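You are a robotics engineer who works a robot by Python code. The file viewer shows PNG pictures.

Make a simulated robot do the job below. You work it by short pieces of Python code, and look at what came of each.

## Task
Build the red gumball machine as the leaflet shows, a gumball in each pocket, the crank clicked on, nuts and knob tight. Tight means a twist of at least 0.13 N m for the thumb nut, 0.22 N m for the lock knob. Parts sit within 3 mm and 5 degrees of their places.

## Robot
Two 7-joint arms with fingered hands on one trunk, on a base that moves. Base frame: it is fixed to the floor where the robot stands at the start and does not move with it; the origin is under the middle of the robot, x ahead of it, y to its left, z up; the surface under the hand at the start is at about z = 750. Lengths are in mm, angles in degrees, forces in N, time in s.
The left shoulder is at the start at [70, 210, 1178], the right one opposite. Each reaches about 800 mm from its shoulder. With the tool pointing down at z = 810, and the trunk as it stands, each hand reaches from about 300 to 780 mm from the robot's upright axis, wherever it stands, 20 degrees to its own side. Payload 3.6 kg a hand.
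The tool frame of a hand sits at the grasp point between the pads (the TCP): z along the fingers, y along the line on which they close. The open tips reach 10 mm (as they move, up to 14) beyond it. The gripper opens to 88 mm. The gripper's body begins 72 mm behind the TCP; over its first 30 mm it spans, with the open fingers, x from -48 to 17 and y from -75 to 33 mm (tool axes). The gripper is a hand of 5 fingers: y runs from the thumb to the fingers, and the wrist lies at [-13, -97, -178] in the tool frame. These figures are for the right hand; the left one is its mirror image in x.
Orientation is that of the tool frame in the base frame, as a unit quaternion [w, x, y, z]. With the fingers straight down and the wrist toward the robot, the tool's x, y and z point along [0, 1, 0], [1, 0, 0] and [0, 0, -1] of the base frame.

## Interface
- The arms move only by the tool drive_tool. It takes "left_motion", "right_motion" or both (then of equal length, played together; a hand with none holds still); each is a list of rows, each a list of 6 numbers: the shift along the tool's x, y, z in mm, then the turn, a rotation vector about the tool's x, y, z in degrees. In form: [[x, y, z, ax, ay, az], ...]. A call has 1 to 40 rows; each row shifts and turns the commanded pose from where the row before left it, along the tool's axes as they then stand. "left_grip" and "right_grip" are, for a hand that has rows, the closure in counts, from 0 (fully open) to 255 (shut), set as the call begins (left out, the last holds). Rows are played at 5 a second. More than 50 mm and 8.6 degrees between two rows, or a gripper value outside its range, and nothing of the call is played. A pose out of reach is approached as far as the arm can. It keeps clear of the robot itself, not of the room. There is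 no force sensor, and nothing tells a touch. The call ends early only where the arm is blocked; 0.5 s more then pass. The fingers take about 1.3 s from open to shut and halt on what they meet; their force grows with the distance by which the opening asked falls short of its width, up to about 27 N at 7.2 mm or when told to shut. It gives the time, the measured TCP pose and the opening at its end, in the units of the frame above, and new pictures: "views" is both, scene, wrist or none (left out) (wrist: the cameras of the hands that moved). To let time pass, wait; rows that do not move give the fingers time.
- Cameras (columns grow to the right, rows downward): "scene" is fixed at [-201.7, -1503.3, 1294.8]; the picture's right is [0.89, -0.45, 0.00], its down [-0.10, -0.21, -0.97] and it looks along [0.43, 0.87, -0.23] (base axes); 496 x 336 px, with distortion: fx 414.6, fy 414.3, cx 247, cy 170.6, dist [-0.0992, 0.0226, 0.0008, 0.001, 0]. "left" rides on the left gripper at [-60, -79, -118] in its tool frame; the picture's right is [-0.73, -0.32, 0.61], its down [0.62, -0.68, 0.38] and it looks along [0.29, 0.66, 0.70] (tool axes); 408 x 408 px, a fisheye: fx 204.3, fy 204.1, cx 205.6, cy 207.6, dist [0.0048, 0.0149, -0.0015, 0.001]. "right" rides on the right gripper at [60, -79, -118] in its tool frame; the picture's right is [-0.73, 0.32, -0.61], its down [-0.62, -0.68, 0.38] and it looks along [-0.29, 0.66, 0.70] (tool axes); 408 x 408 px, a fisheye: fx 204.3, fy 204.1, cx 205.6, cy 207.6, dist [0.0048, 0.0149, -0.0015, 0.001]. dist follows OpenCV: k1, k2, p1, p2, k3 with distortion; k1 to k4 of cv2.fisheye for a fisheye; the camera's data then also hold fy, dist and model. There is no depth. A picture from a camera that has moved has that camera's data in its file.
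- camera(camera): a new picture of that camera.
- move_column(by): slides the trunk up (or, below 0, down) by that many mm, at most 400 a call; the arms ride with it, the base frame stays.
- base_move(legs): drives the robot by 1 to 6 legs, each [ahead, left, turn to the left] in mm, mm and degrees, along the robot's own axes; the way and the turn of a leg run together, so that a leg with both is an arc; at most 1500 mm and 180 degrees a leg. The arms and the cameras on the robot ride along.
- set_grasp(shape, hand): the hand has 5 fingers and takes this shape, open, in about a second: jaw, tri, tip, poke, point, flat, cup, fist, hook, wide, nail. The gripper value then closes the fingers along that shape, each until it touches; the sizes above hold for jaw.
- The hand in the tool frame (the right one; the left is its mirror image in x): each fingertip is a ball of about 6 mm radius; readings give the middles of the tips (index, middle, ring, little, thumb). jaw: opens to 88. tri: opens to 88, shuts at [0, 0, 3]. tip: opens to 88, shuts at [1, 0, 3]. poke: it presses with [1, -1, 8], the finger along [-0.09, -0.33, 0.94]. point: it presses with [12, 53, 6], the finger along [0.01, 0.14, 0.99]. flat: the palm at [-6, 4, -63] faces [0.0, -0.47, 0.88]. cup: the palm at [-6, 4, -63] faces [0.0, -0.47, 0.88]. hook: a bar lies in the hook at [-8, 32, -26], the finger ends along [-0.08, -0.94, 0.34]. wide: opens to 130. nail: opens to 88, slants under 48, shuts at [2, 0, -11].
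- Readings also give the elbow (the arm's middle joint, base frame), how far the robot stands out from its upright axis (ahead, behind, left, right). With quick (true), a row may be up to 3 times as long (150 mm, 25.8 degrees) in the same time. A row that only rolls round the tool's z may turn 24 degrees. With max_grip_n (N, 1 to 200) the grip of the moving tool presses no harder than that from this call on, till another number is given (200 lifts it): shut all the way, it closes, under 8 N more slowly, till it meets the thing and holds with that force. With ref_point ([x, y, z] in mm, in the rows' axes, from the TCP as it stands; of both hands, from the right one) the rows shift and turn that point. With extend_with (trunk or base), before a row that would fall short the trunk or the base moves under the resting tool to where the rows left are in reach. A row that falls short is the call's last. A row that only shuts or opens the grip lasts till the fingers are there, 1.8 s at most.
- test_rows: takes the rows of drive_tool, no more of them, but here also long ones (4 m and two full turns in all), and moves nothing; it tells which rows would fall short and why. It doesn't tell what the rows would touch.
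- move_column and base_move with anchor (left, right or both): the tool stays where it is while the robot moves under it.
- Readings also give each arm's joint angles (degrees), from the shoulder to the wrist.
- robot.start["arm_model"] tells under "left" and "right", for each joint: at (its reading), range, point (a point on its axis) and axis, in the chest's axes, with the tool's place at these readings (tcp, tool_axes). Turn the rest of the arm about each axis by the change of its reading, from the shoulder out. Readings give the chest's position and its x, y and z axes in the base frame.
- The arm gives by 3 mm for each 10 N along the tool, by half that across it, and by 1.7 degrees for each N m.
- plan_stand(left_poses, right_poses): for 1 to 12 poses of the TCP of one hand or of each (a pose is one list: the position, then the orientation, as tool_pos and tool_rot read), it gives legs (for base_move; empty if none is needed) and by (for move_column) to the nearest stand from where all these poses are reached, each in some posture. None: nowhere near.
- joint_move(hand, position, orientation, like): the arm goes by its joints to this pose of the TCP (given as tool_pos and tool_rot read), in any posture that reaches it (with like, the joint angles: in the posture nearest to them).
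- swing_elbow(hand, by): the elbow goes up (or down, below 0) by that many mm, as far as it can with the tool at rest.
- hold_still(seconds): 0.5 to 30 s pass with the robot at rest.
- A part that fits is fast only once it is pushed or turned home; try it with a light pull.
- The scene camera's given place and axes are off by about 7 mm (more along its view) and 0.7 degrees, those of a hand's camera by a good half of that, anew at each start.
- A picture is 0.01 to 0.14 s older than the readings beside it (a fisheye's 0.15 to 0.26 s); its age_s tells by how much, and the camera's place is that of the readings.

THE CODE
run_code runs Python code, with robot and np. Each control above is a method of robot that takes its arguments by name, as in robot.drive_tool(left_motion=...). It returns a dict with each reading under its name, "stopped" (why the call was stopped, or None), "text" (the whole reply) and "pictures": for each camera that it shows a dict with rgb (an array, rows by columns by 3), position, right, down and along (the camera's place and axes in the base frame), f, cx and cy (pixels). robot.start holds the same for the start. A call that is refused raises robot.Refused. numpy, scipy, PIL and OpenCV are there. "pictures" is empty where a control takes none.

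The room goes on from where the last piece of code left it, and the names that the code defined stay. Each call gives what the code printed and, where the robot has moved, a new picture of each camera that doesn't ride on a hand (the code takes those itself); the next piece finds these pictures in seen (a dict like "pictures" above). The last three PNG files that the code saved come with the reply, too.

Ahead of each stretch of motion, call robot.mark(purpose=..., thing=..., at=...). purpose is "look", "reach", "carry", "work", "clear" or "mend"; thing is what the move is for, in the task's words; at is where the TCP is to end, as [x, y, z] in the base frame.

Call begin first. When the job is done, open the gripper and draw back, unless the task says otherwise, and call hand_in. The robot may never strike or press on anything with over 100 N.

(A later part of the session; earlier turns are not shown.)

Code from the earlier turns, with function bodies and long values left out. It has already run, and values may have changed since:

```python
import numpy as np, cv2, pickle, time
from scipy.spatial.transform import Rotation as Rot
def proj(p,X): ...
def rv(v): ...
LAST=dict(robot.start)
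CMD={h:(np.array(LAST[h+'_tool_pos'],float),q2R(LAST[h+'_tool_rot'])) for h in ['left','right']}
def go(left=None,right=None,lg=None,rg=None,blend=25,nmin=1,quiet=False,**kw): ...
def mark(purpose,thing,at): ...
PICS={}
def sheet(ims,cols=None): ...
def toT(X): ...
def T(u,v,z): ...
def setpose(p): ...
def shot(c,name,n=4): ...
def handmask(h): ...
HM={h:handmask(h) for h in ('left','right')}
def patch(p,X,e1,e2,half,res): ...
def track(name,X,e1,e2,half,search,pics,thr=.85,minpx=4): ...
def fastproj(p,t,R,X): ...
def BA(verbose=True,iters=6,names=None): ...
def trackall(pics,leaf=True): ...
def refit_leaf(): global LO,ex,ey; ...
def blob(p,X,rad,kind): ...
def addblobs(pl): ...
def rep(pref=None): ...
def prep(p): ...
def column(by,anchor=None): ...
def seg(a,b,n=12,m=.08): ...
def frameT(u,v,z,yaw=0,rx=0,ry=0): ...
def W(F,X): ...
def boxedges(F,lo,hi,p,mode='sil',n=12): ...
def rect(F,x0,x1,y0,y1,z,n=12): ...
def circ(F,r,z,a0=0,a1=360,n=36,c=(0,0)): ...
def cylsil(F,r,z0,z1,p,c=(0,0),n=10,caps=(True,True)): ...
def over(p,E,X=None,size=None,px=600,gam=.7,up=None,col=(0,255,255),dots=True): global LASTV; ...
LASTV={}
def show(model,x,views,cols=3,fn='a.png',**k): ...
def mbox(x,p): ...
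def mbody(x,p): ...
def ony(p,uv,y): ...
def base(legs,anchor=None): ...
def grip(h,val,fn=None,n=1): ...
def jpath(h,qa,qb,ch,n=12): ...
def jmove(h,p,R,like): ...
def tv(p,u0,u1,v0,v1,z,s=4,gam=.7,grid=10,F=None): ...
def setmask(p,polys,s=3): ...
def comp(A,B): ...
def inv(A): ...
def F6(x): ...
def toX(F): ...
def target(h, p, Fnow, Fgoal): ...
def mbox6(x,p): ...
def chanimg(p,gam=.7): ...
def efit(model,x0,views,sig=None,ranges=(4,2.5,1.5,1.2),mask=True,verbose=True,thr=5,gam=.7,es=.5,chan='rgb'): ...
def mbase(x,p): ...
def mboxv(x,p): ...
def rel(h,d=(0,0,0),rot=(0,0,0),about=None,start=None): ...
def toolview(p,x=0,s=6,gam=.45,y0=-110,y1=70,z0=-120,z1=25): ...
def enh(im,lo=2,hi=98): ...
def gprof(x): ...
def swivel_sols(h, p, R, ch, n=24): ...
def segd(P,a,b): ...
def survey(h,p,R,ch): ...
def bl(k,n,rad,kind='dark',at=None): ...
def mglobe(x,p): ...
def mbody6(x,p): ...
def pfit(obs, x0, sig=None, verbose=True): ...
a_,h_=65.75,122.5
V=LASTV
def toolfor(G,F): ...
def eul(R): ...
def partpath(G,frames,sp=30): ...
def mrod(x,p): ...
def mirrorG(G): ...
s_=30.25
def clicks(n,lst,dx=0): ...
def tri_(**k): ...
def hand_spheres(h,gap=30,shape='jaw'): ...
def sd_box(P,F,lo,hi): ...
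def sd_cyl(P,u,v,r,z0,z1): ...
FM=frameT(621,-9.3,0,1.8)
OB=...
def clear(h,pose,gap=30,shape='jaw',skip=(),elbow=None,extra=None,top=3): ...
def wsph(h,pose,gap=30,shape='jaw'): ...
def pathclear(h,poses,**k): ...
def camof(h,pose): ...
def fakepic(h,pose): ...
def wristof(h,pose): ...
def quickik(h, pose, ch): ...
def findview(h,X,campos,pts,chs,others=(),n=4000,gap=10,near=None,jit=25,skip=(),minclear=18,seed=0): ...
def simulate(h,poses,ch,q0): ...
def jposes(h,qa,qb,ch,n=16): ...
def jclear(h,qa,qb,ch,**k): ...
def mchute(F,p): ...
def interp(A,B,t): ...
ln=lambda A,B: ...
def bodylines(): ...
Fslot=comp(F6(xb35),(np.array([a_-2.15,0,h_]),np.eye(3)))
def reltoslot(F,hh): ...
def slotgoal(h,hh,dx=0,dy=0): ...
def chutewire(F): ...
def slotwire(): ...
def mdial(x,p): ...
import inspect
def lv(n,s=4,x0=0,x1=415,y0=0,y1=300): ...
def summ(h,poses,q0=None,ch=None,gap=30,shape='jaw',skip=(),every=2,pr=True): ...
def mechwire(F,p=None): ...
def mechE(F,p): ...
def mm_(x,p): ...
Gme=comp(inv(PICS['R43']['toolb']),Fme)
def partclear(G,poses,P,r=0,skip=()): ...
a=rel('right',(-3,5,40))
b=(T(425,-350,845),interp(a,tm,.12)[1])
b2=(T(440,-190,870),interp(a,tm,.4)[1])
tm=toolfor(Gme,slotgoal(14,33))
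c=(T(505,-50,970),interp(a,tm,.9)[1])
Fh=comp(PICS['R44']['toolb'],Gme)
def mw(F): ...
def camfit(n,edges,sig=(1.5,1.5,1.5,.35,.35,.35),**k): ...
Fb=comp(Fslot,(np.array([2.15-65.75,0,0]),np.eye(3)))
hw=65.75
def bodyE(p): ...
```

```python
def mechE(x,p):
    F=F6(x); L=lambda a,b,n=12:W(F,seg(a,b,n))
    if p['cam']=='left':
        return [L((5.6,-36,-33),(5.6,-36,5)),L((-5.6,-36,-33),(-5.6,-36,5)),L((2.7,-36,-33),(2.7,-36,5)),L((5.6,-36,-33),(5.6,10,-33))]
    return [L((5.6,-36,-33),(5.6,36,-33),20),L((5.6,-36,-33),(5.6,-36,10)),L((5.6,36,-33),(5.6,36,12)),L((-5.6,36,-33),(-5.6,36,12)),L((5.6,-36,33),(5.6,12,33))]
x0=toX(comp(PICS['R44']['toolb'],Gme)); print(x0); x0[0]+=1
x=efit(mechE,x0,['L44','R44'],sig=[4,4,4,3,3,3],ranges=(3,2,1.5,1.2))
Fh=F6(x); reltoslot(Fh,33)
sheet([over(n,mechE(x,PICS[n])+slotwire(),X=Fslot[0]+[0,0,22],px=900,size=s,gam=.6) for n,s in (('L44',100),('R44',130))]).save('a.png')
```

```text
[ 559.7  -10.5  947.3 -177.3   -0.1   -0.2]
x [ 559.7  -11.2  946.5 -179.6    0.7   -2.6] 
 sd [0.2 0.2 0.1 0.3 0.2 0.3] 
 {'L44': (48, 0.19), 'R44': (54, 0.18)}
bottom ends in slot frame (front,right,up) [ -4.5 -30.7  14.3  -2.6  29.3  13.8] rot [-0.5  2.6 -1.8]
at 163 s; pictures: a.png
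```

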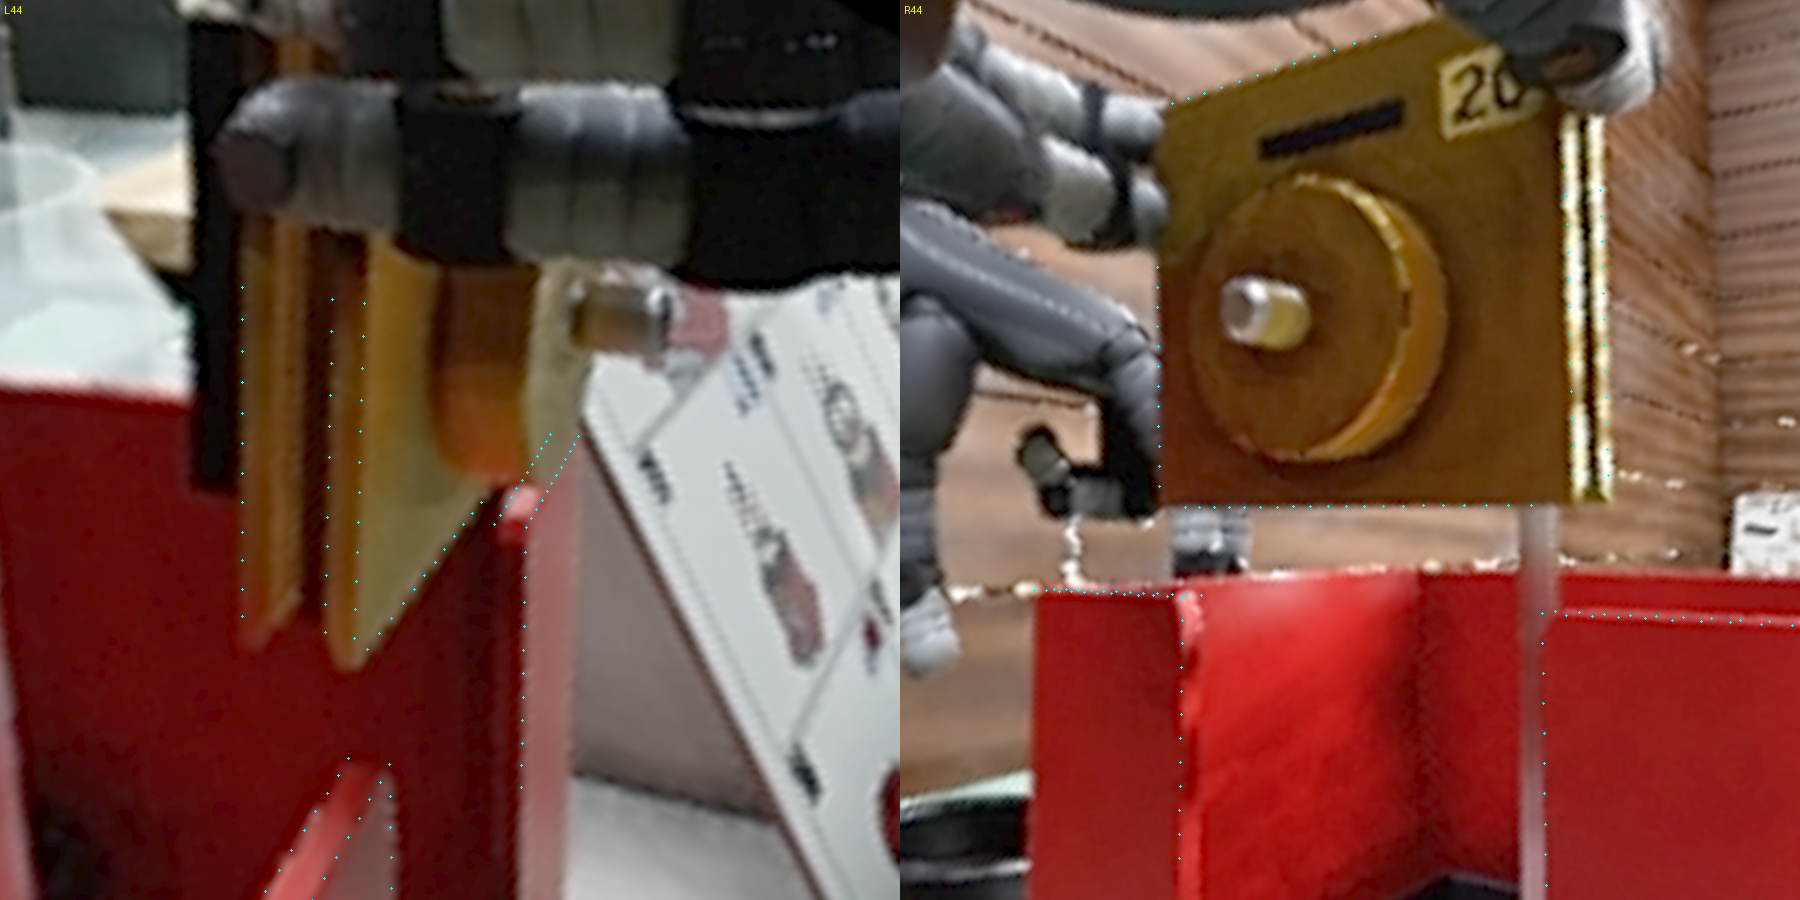

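```python
t1=target('right',PICS['R44'],Fh,slotgoal(3,33))
mark('carry','coin plate',t1[0])
go(right=[t1+(8,)])
shot('right','R45'); shot('left','L45')
def samepose(n,ref):
    p,q=PICS[n],PICS[ref]
    for a in ('position','right','down','along','toolb'): p[a]=q[a]
samepose('L45','L44'); print(np.abs(np.array(PICS['L45']['tool'][0])-PICS['L44']['tool'][0]))
camfit('R45',bodyE); camfit('L45',bodyE,sig=(.5,.5,.5,.1,.1,.1))
x=efit(mechE,toX(slotgoal(3,33)),['L45','R45'],sig=[4,4,4,3,3,3],ranges=(3,2,1.5,1.2))
Fh=F6(x); reltoslot(Fh,33)
sheet([over(n,mechE(x,PICS[n])+slotwire(),X=Fslot[0]+[0,0,12],px=900,size=s,gam=.6) for n,s in (('L45',100),('R45',130))]).save('a.png')
```

```text
right T [554.3 -14.1 958.1] errT [ 0.9 -0.4 -0.5] rerr [ 0.   0.2 -0.1] gap 56.2 
   q [44.1, 25.3, -85.0, 114.3, -38.9, -46.5, -3.9] elbowT [ 336.1 -409.1  988.2]
t 163.9 chestT [  67.4  -94.2 1192.9] stopped None
[0. 0. 0.]
x [-2.6 -0.8  0.1  0.  -0.   0.1] 
 sd [0.8 0.2 0.2 0.1 0.1 0.2] 
 {'R45': (85, 0.13)}
x [ 0.2  0.  -0.1  0.   0.1 -0. ] 
 sd [0.2 0.3 0.3 0.1 0.1 0.1] 
 {'L45': (113, 0.15)}
x [ 560.2  -10.4  934.4 -174.3   -0.1   -0.8] 
 sd [0.3 0.2 0.1 0.4 0.2 0.4] 
 {'L45': (44, 0.13), 'R45': (50, 0.13)}
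bottom ends in slot frame (front,right,up) [ -1.2 -30.9   1.8  -4.8  29.    2.1] rot [0.3 0.8 3.5]
at 164 s; pictures: scene, a.png
```

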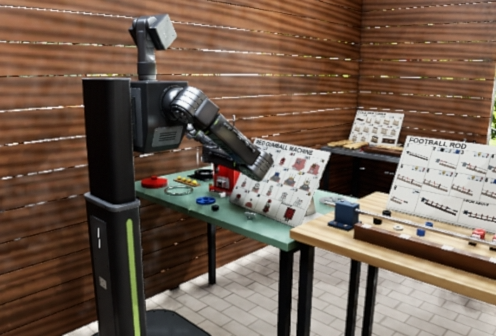

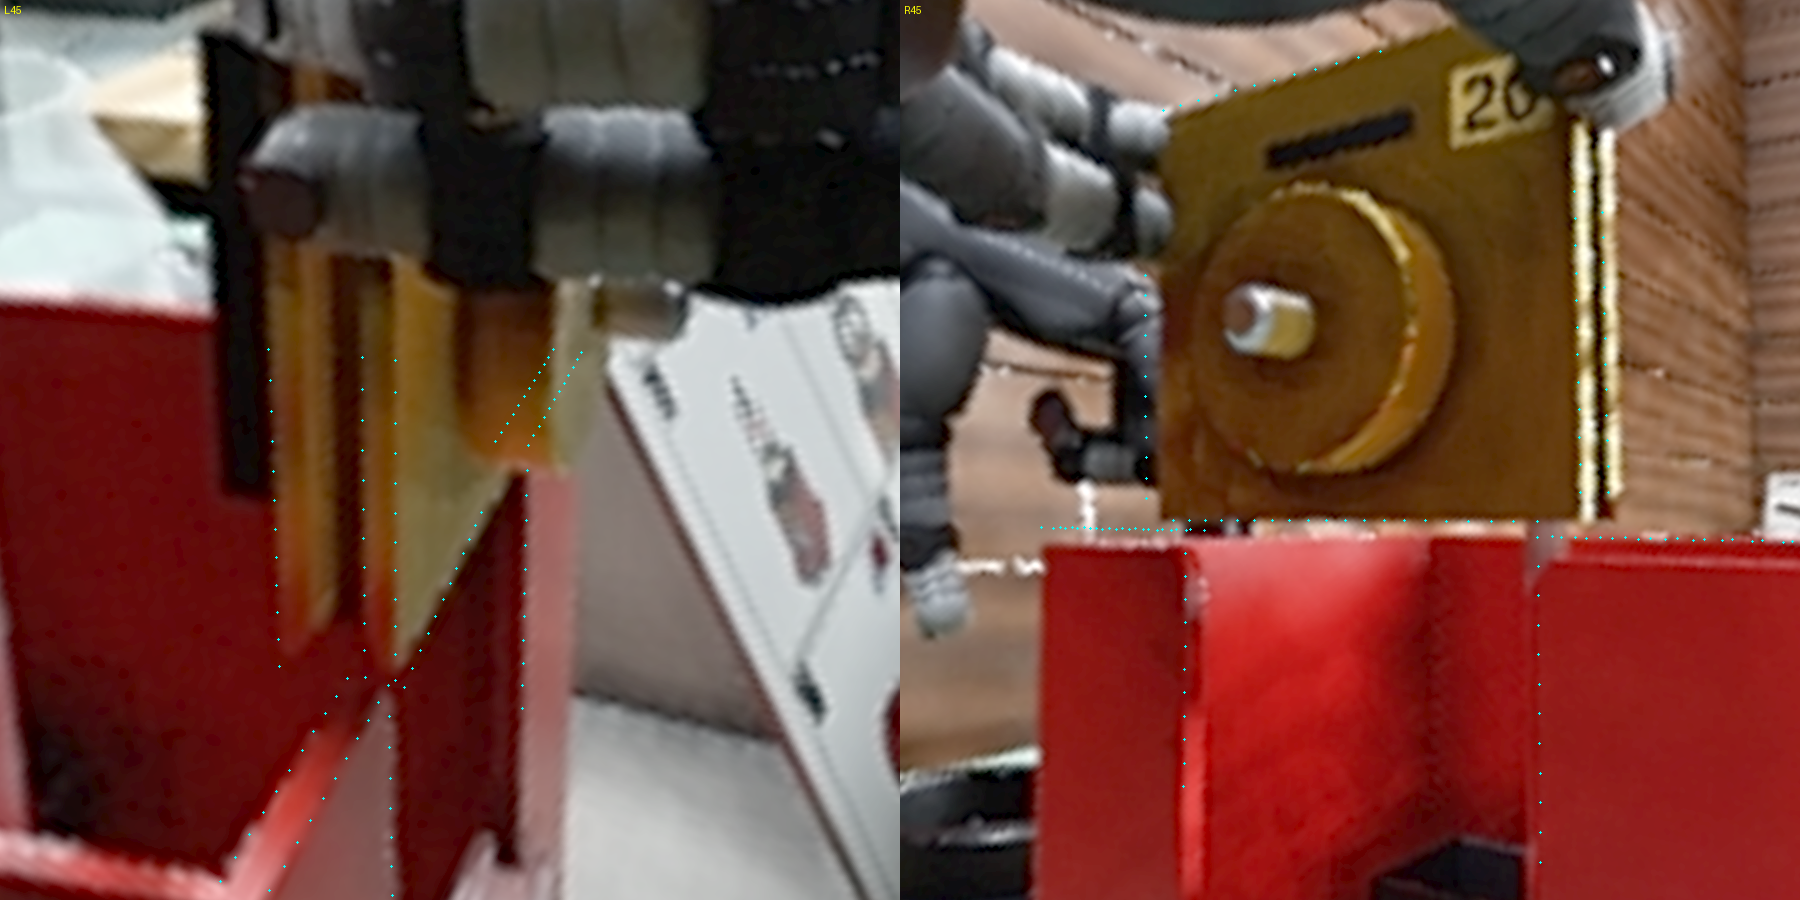

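```python
def movepic(n,ref,key='cmd'):
    # pose of picture n = registered pose of ref, moved by the change of the commanded (or measured) tool pose
    p,q=PICS[n],PICS[ref]; D=comp(p[key],inv(q[key]))
    p['position']=W(D,q['position'])
    for a in ('right','down','along'): p[a]=D[1]@q[a]
    p['toolb']=comp(D,q['toolb'])
movepic('R45','R44')
samepose('L45','L44')
sheet([over(n,mechE(toX(slotgoal(3,33)),PICS[n])+bodyE(PICS[n]),X=Fslot[0]+[0,0,2],px=900,size=s,gam=.6) for n,s in (('L45',110),('R45',170))]).save('a.png')
```

```text
at 164 s; pictures: a.png
```

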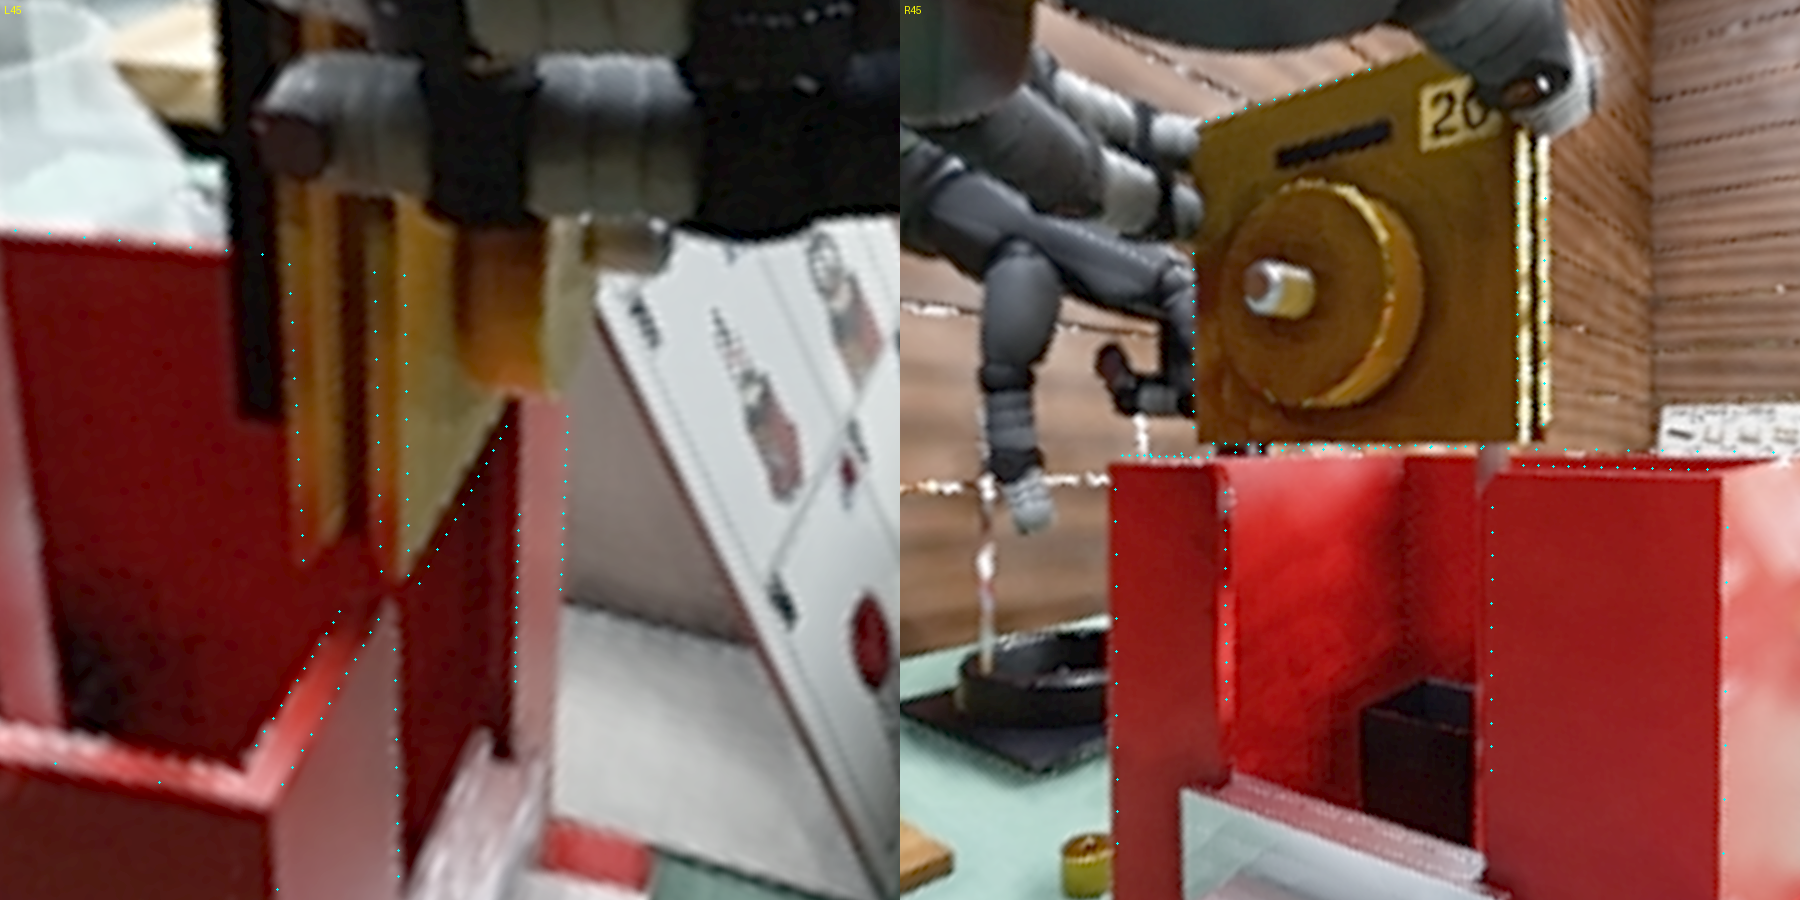

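```python
def bodyE2(p):
    L=lambda a,b,n=12:W(Fb,seg(a,b,n))
    if p['cam']=='left': return bodyE(p)
    return [L((hw,-hw,0),(hw,-hw,-110),20),L((hw,-hw,0),(hw,-38,0)),L((hw,30.25,-8),(hw,30.25,-55)),L((hw,hw,0),(hw,hw,-80)),L((hw,-hw,-122.5),(hw,-40,-122.5),6)]
for n in ('R44',): camfit(n,bodyE2,ranges=(2,1.5,1.2),sig=(1,1,1,.25,.25,.25))
movepic('R45','R44'); camfit('R45',bodyE2,ranges=(2.5,1.5,1.2),sig=(1,1,1,.2,.2,.2))
for l,r,x0 in (('L44','R44',[559.7,-11.2,946.5,-179.6,0.7,-2.6]),('L45','R45',toX(slotgoal(3.5,33,-.7)))):
    x=efit(mechE,x0,[l,r],sig=[4,4,4,3,3,3],ranges=(2,1.5,1.2)); Fh=F6(x); reltoslot(Fh,33); g=comp(inv(PICS[r]['toolb']),Fh); print(g[0],np.degrees(Rot.from_matrix(Gme[1].T@g[1]).as_rotvec()))
sheet([over(n,mechE(x,PICS[n])+bodyE(PICS[n]),X=Fslot[0]+[0,0,2],px=900,size=s,gam=.6) for n,s in (('L45',110),('R45',170))]).save('a.png')
```

```text
x [-1.   0.   0.2 -0.1 -0.1 -0.2] 
 sd [0.6 0.2 0.6 0.2 0.2 0.2] 
 {'R44': (58, 0.26)}
x [-1.4 -0.2 -1.2 -0.2  0.1  0.1] 
 sd [0.5 0.2 0.5 0.1 0.1 0.2] 
 {'R45': (58, 0.14)}
x [ 559.8  -11.4  946.2 -179.6    0.8   -2.7] 
 sd [0.2 0.2 0.1 0.3 0.2 0.3] 
 {'L44': (48, 0.2), 'R44': (54, 0.18)}
bottom ends in slot frame (front,right,up) [ -4.6 -30.5  14.1  -2.7  29.5  13.4] rot [-0.7  2.7 -1.8]
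[23.7  0.5  2.8] [-0.7  2.6 -2.6]
x [ 559.2  -12.7  936.1 -177.4    1.6   -0. ] 
 sd [0.2 0.2 0.1 0.4 0.3 0.3] 
 {'L45': (48, 0.08), 'R45': (48, 0.37)}
bottom ends in slot frame (front,right,up) [ -1.3 -29.8   4.4  -1.7  30.2   2.8] rot [-1.5  0.1  0.4]
[24.6  0.2  2.8] [-2.   2.5 -2. ]
at 164 s; pictures: a.png
```

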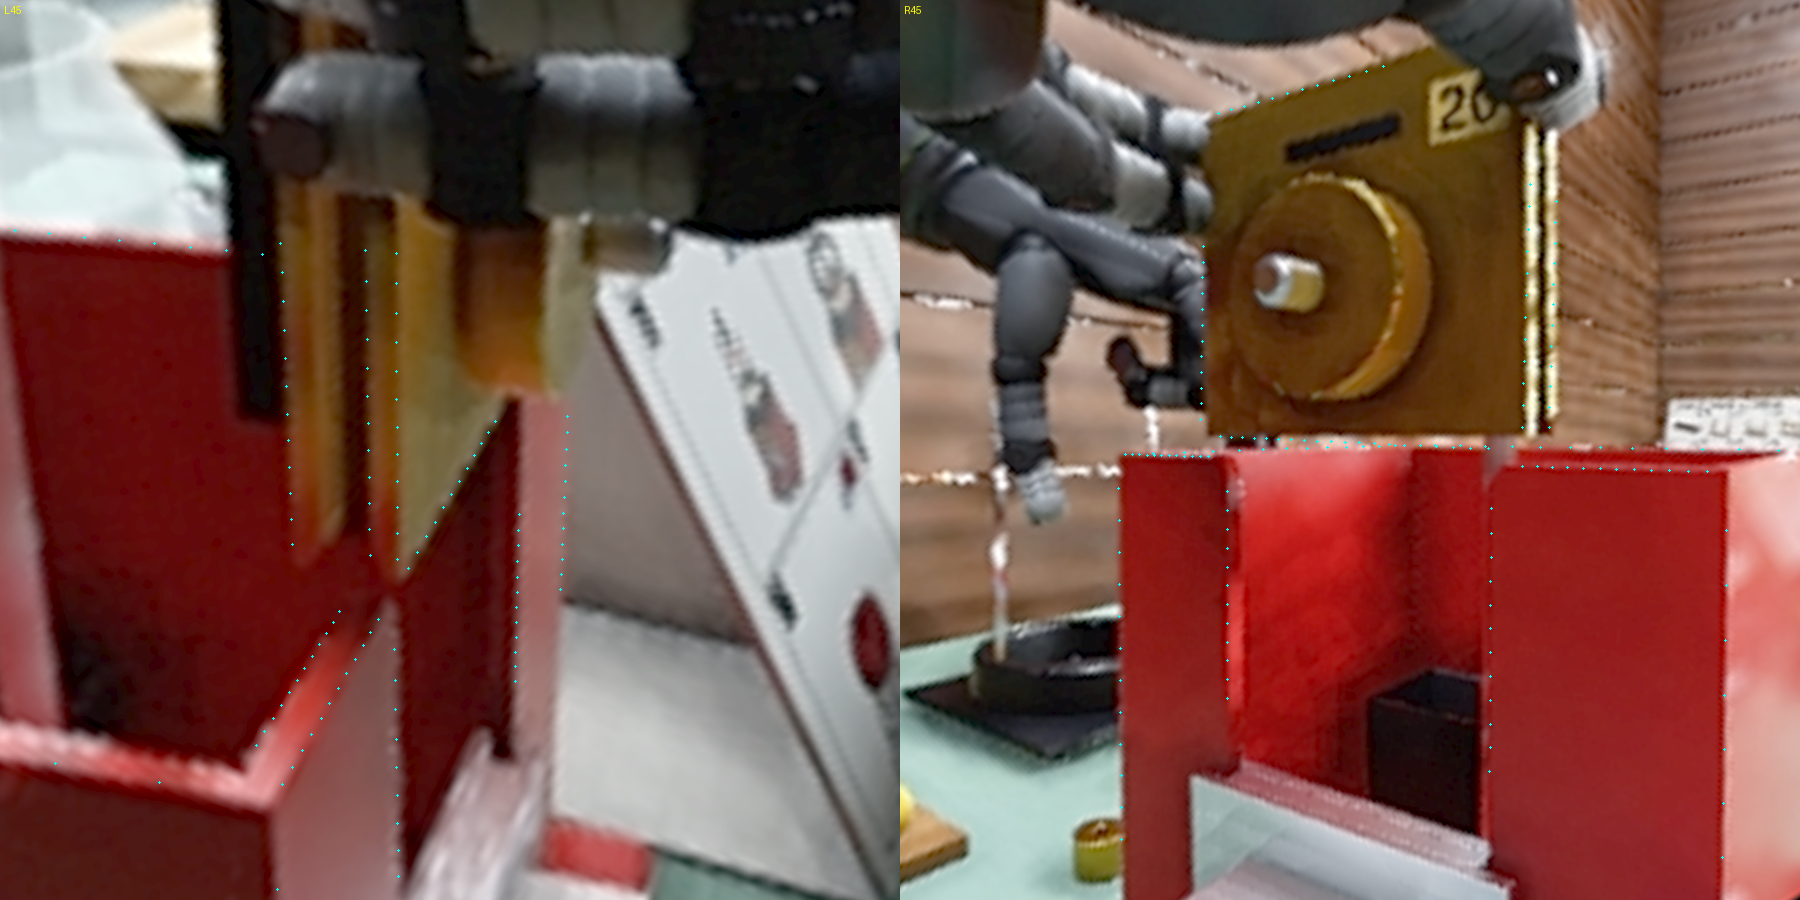

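```python
Fh=F6([559.15,-12.4,936.1,-177.7,0.8,0.0])
t2=target('right',PICS['R45'],Fh,slotgoal(2.5,33)); t3=target('right',PICS['R45'],Fh,slotgoal(-10,33))
mark('carry','coin plate',t3[0])
go(right=[t2+(2,),t3+(5,)],blend=0)
shot('right','R46'); shot('left','L46'); samepose('L46','L44'); movepic('R46','R45')
print(LAST['right_fingertips'])
sheet([over(n,mechE(toX(slotgoal(-10,33)),PICS[n])+bodyE(PICS[n]),X=Fslot[0]+[0,0,2],px=900,size=s,gam=.6) for n,s in (('L46',110),('R46',170))]).save('a.png')
```

```text
right T [552.8 -13.3 945.2] errT [ 0.9 -0.6  0.2] rerr [ 0.4 -0.2 -0. ] gap 56.2 
   q [42.6, 24.9, -85.2, 112.6, -41.5, -45.6, -2.9] elbowT [ 334.8 -404.8  979.6]
t 165.2 chestT [  67.3  -94.2 1192.9] stopped None
[[7.8, 40.8, 4.0], [-7.3, 39.8, 3.5], [-21.5, -4.1, -55.3], [-31.6, -5.3, -57.9], [0.2, -35.7, 3.3]]
at 165 s; pictures: scene, a.png
```

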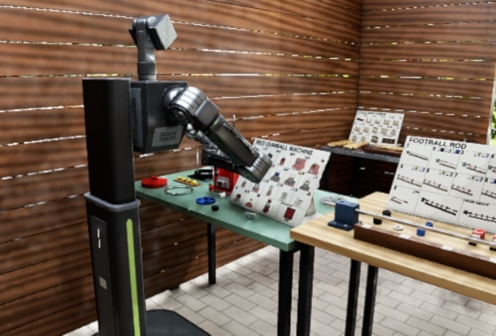

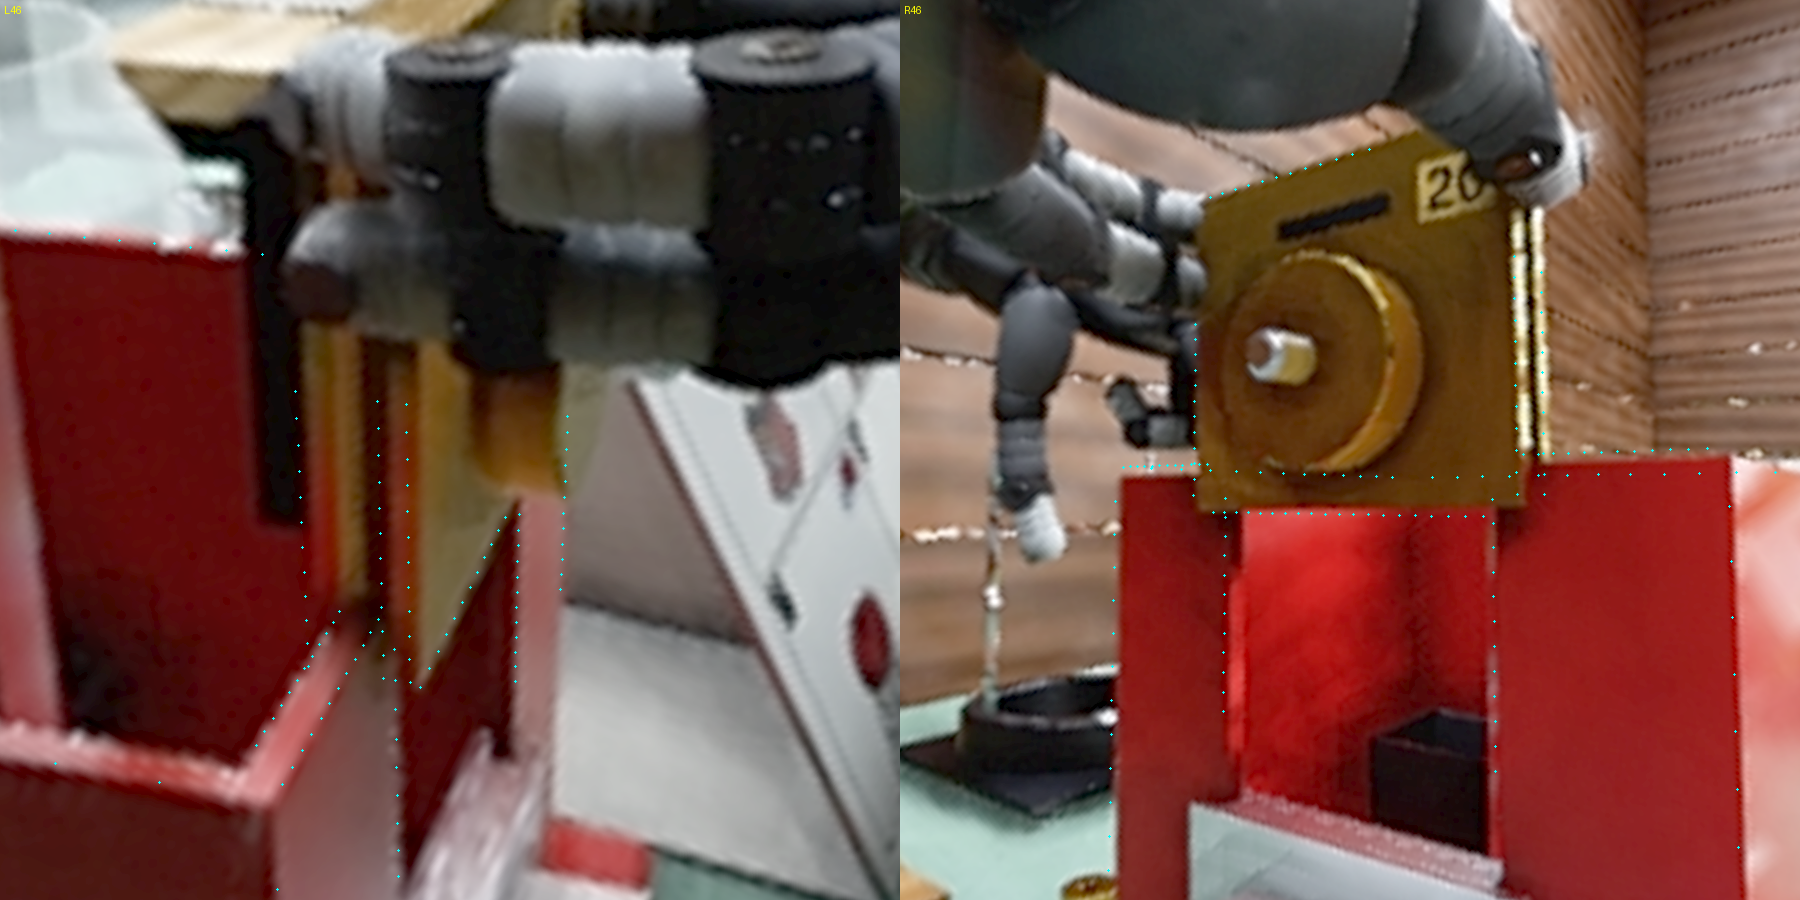

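```python
t4=rel('right',(0.5,0,-31))
mark('carry','coin plate',t4[0])
go(right=[t4+(9,)])
shot('right','R47'); shot('left','L47'); samepose('L47','L44'); movepic('R47','R45')
print(LAST['right_fingertips'])
sheet([over(n,mechE(toX(slotgoal(-41,33)),PICS[n])+bodyE(PICS[n]),X=Fslot[0]+[0,0,-15],px=900,size=s,gam=.6) for n,s in (('L47',130),('R47',170))]).save('a.png')
```

```text
right T [552.7 -13.8 914.9] errT [ 0.4 -1.1  0.9] rerr [-0.1  0.2 -0. ] gap 55.9 
   q [39.2, 24.2, -85.0, 107.9, -47.2, -42.6, 0.8] elbowT [ 322.4 -402.9  970.3]
t 166.7 chestT [  67.5  -94.1 1193. ] stopped None
[[8.2, 40.7, 2.9], [-7.3, 39.8, 3.5], [-21.5, -4.1, -55.3], [-31.6, -5.3, -57.9], [1.5, -35.5, 2.9]]
at 167 s; pictures: scene, a.png
```

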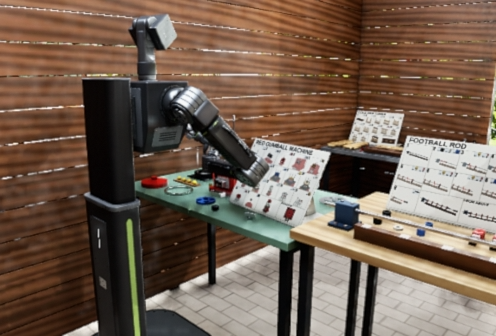

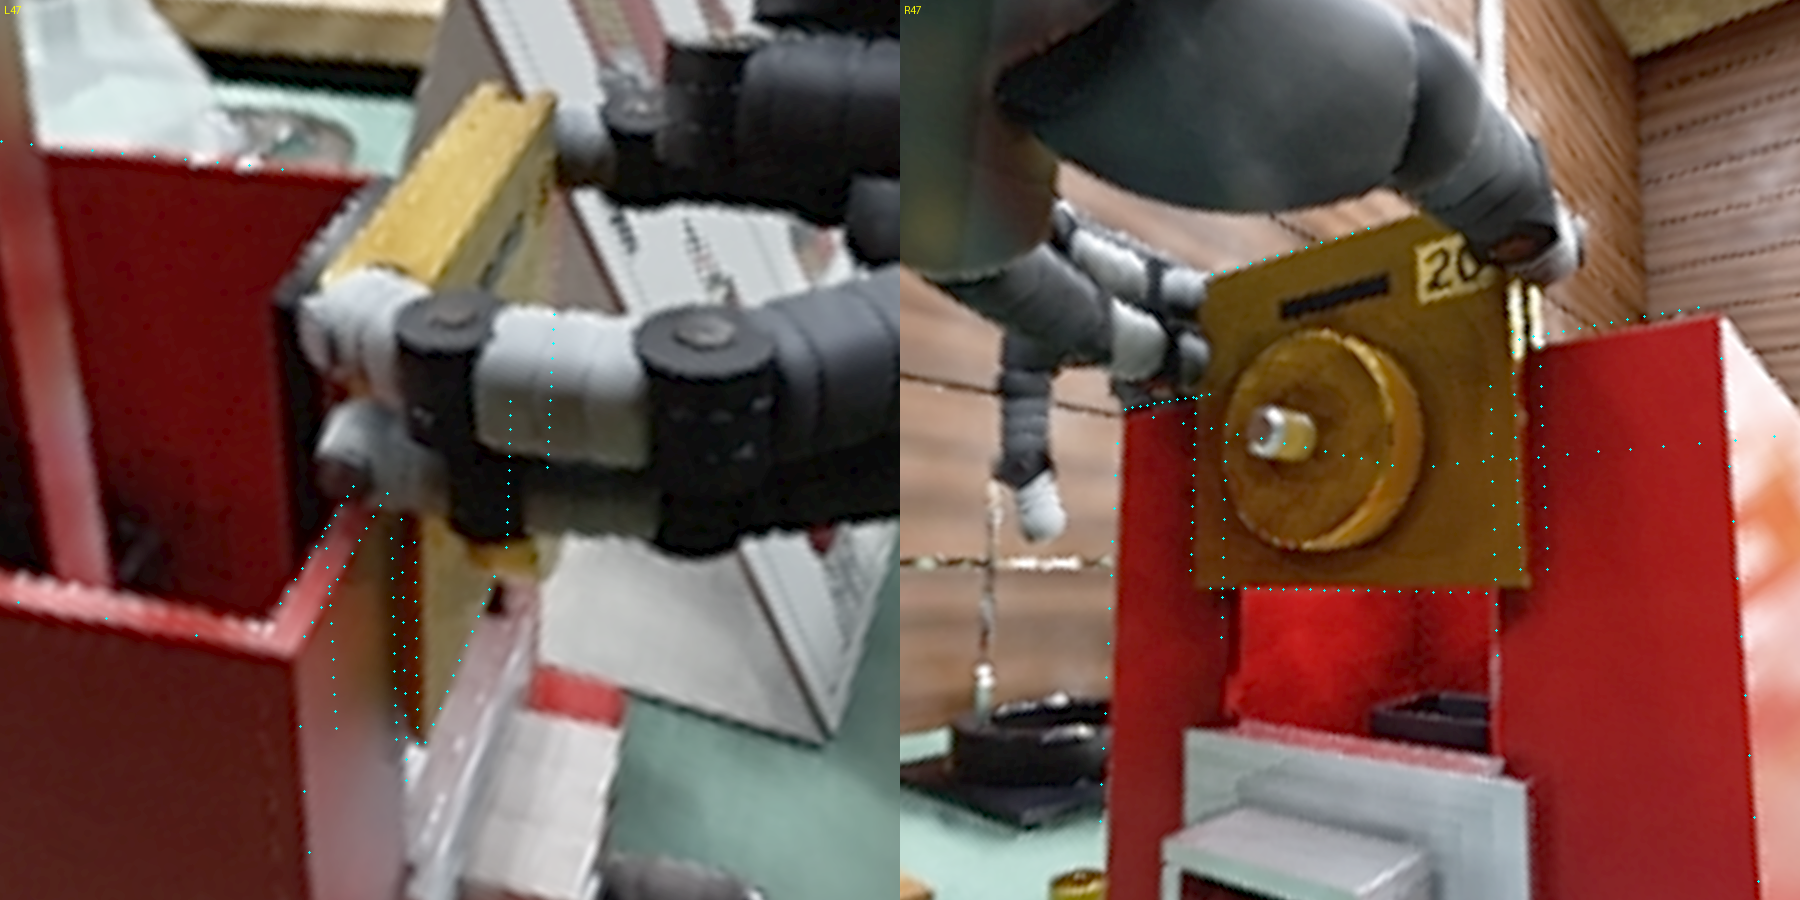

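```python
mark('clear','coin plate',CMD['right'][0])
go(right=[rel('right',(0,0,-1.5))+(2,)],quiet=True)
grip('right',10,200)
shot('right','R48'); shot('left','L48'); samepose('L48','L44'); movepic('R48','R45')
sheet([over(n,mechE(toX(slotgoal(-66,33)),PICS[n])+bodyE(PICS[n]),X=Fslot[0]+[0,0,-25],px=900,size=s,gam=.6) for n,s in (('L48',130),('R48',170))]).save('a.png')
```

```text
right gap 83.2 [[6.9, 49.1, 2.6], [-7.9, 48.9, 3.3], [-20.3, -5.5, -46.8], [-31.1, -6.5, -52.5], [0.7, -49.2, 1.2]] T [552.  -13.9 912.9] t 169.7 None
at 170 s; pictures: scene, a.png
```

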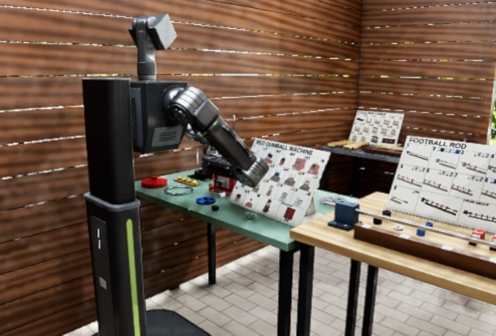

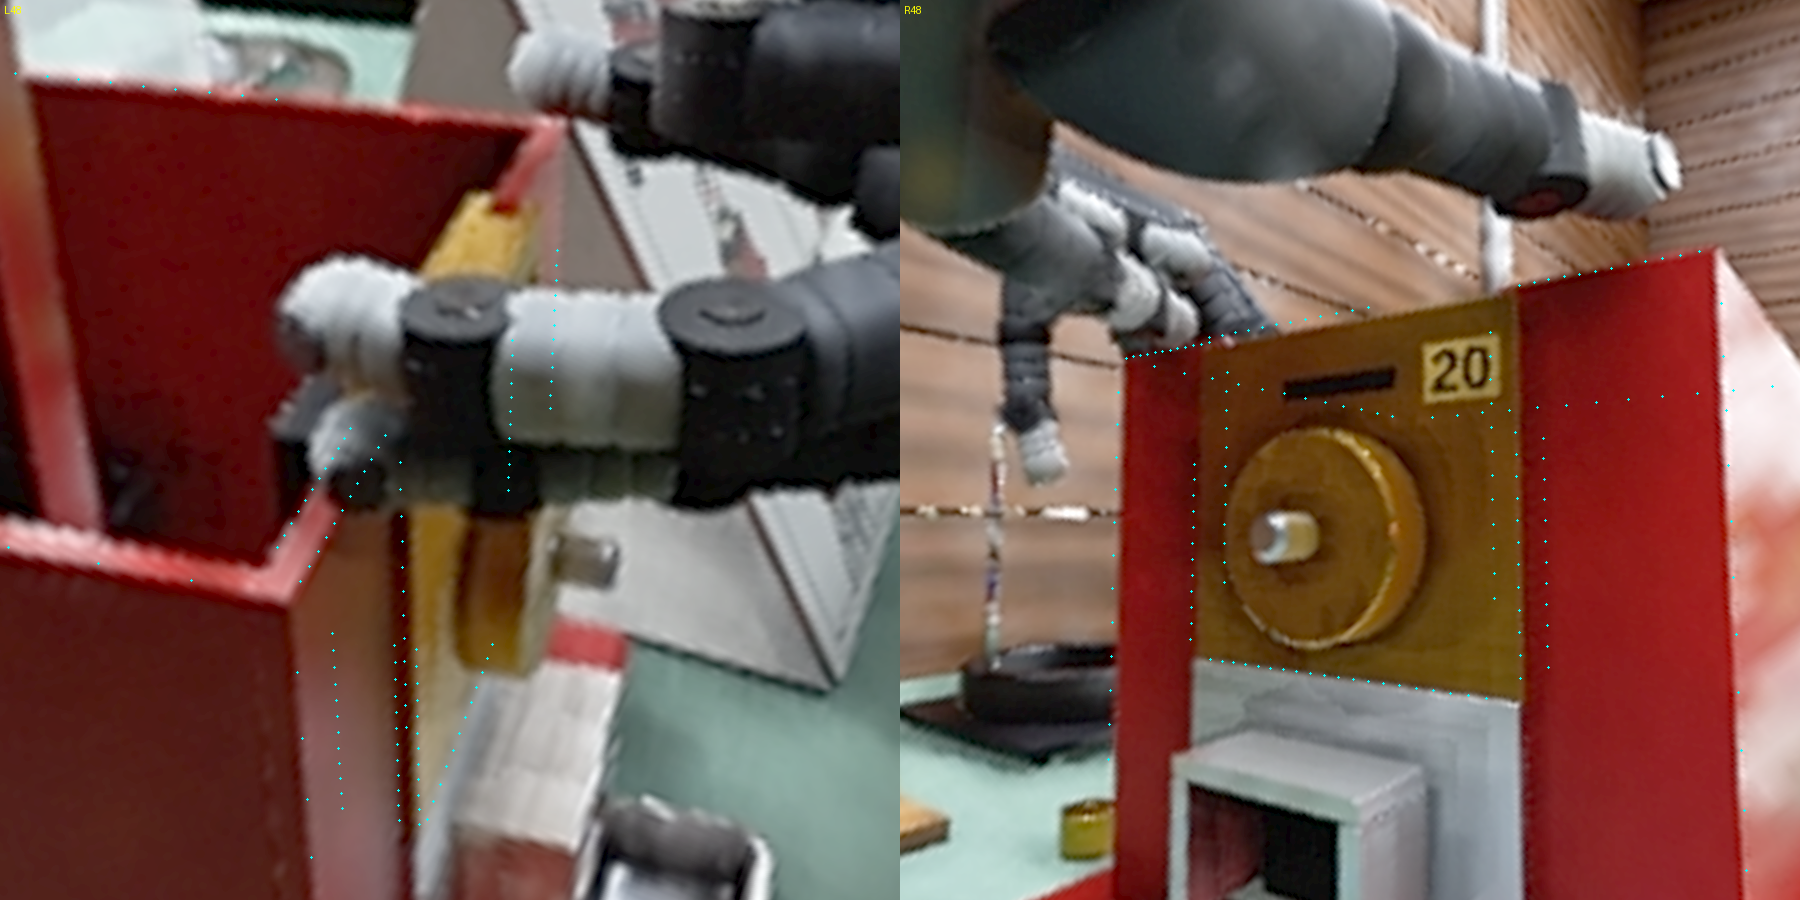

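```python
OB['mech']=lambda P:np.minimum(sd_box(P,FM,[-70,-38,834],[-58,36,900]),sd_box(P,FM,[-88,-22,840],[-60,20,882]))
Xc=T(398,-320,768)
c=[]
for n,p in PICS.items():
    if p['cam']=='scene' or 'toolb' not in p: continue
    q=proj(p,Xc[None])[0]; d=np.linalg.norm(p['position']-Xc)
    if 5<q.min() and q.max()<402 and HM[p['cam']][int(q[1]),int(q[0])]==0 and (Xc-p['position'])@p['along']>0: c.append((round(d),n))
c.sort(); print(c)
sheet([over(n,[],X=Xc,px=460,size=80) for d,n in c[:12]],4).save('a.png')
```

```text
[(218, 'lf1'), (253, 'lf0'), (274, 'R25'), (274, 'R26'), (274, 'R27'), (274, 'R28'), (274, 'R29'), (274, 'R30'), (285, 'R42'), (286, 'R43'), (307, 'R41'), (382, 'L38'), (382, 'L39'), (382, 'L40'), (403, 'R1'), (431, 'R3'), (442, 'R2'), (530, 'L41'), (530, 'L44'), (530, 'L45'), (530, 'L46'), (530, 'L47'), (530, 'L48'), (536, 'L29'), (541, 'L28'), (559, 'L27'), (560, 'L30'), (622, 'L22'), (622, 'L23'), (622, 'L24'), (697, 'L15'), (697, 'L17'), (697, 'L18'), (698, 'L19'), (728, 'L21')]
at 170 s; pictures: a.png
```

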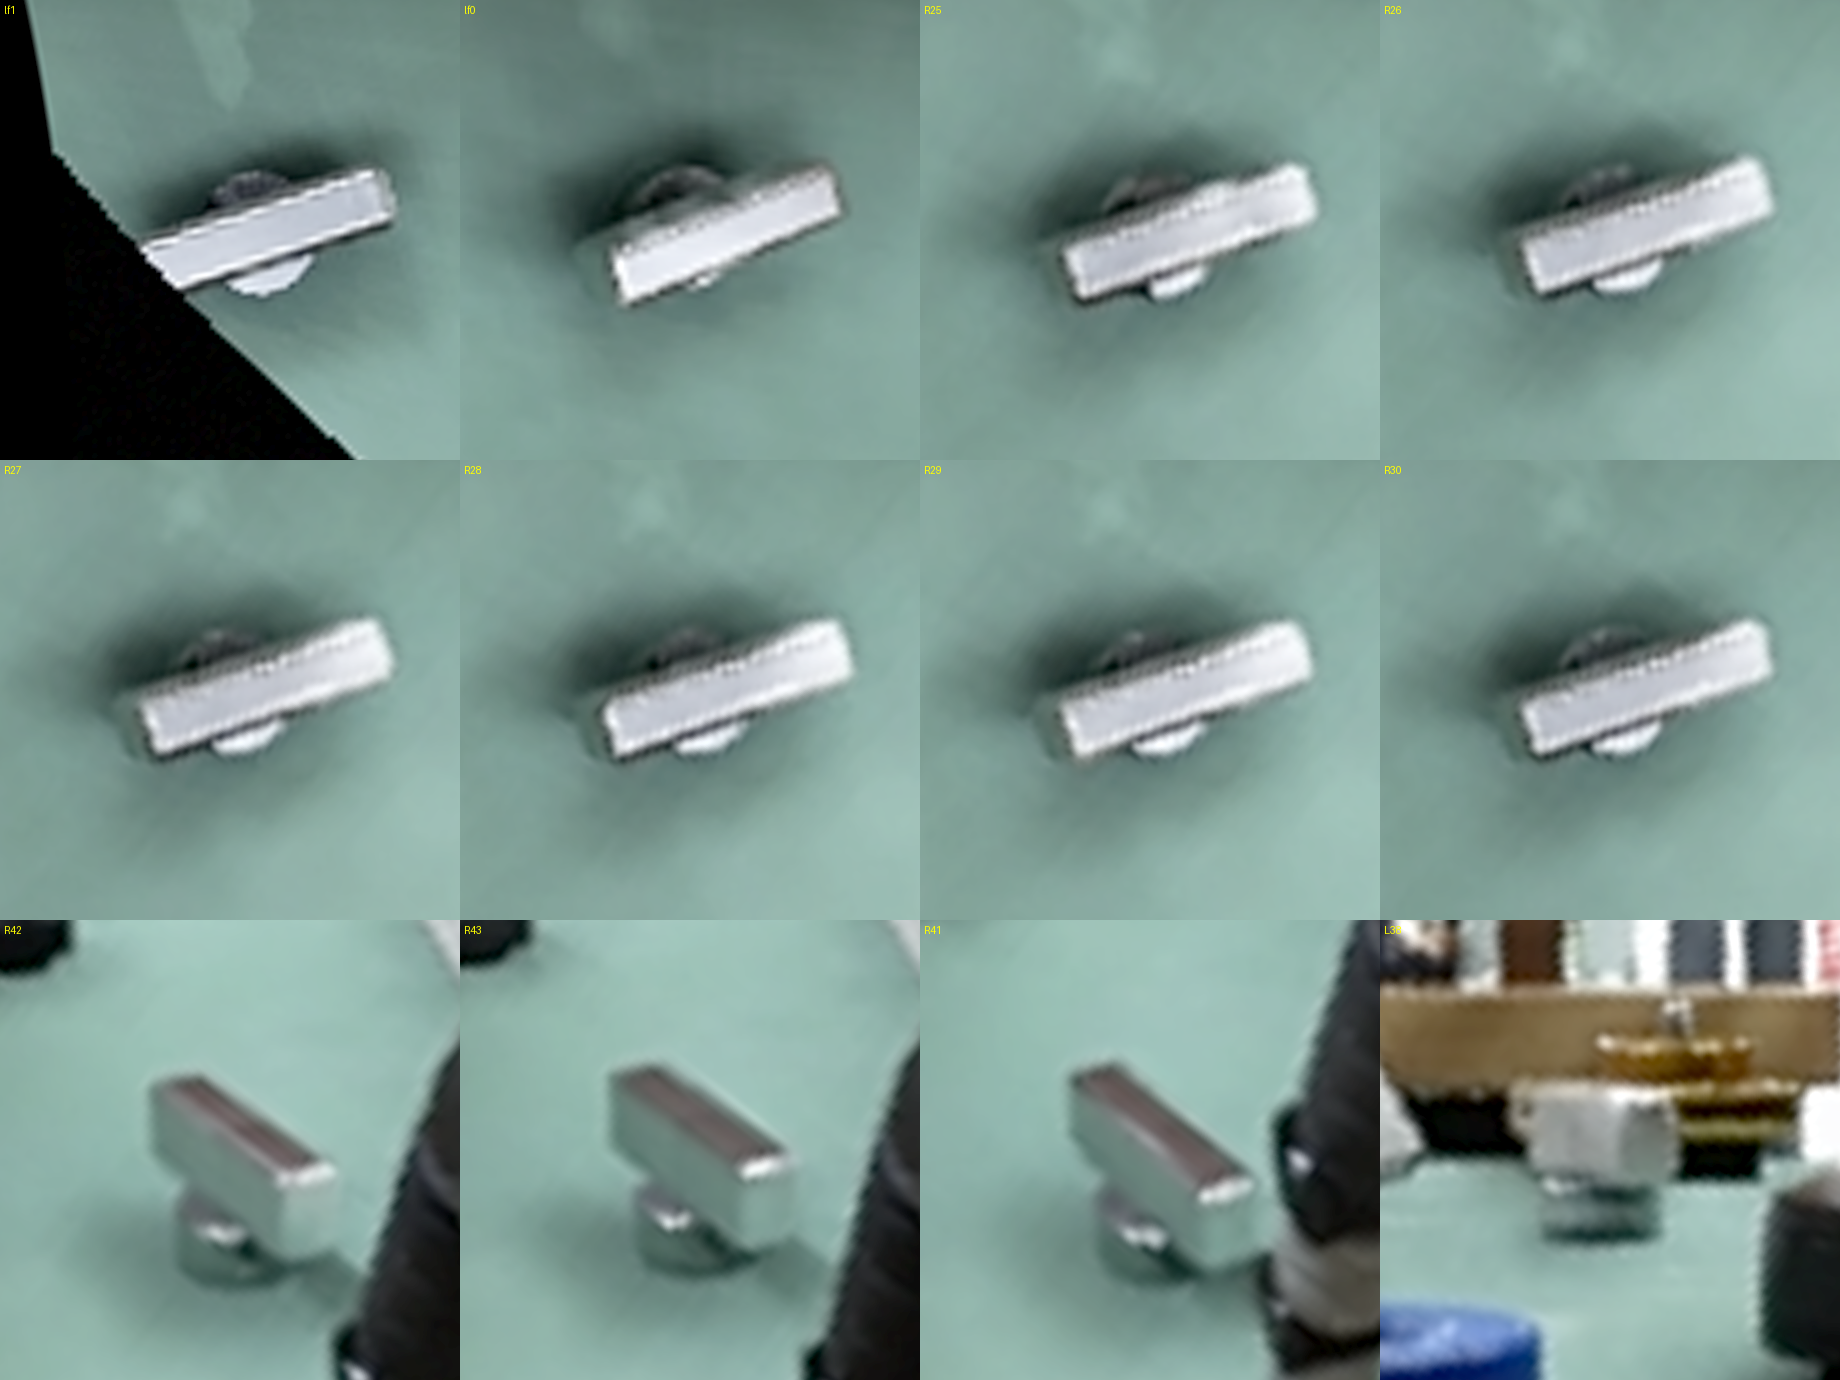

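```python
vs=['lf0','lf1','R25','R42','R41','L38']
def crankwire(F,L=22.3,w=4.6,hb=12,ht=27,r=10):
    return rect(F,-w,w,-L,L,ht)+rect(F,-w,w,-L,L,hb)+[circ(F,r,0),circ(F,r,hb)]
def ckE(x,p):
    F=frameT(x[0],x[1],751,x[2]); L,w,ht=x[3:6]
    return rect(F,-w,w,-L,L,ht)
x=efit(ckE,[397,-321,18,22,4.5,27],['lf0','lf1','R25','R42','R41'],sig=[3,3,4,2,1,3],ranges=(2.5,1.5,1.2))
Fc=frameT(x[0],x[1],751,x[2])
sheet([over(n,crankwire(Fc,x[3],x[4],12,x[5]),X=Xc,px=600,size=70) for n in vs],3).save('a.png')
```

```text
x [ 397.5 -323.9   19.9   22.1    4.2   25.3] 
 sd [0.1 0.2 0.4 0.2 0.1 0.2] 
 {'lf0': (48, 0.45), 'lf1': (35, 0.38), 'R25': (43, 0.19), 'R42': (47, 0.54), 'R41': (48, 0.35)}
at 170 s; pictures: a.png
```

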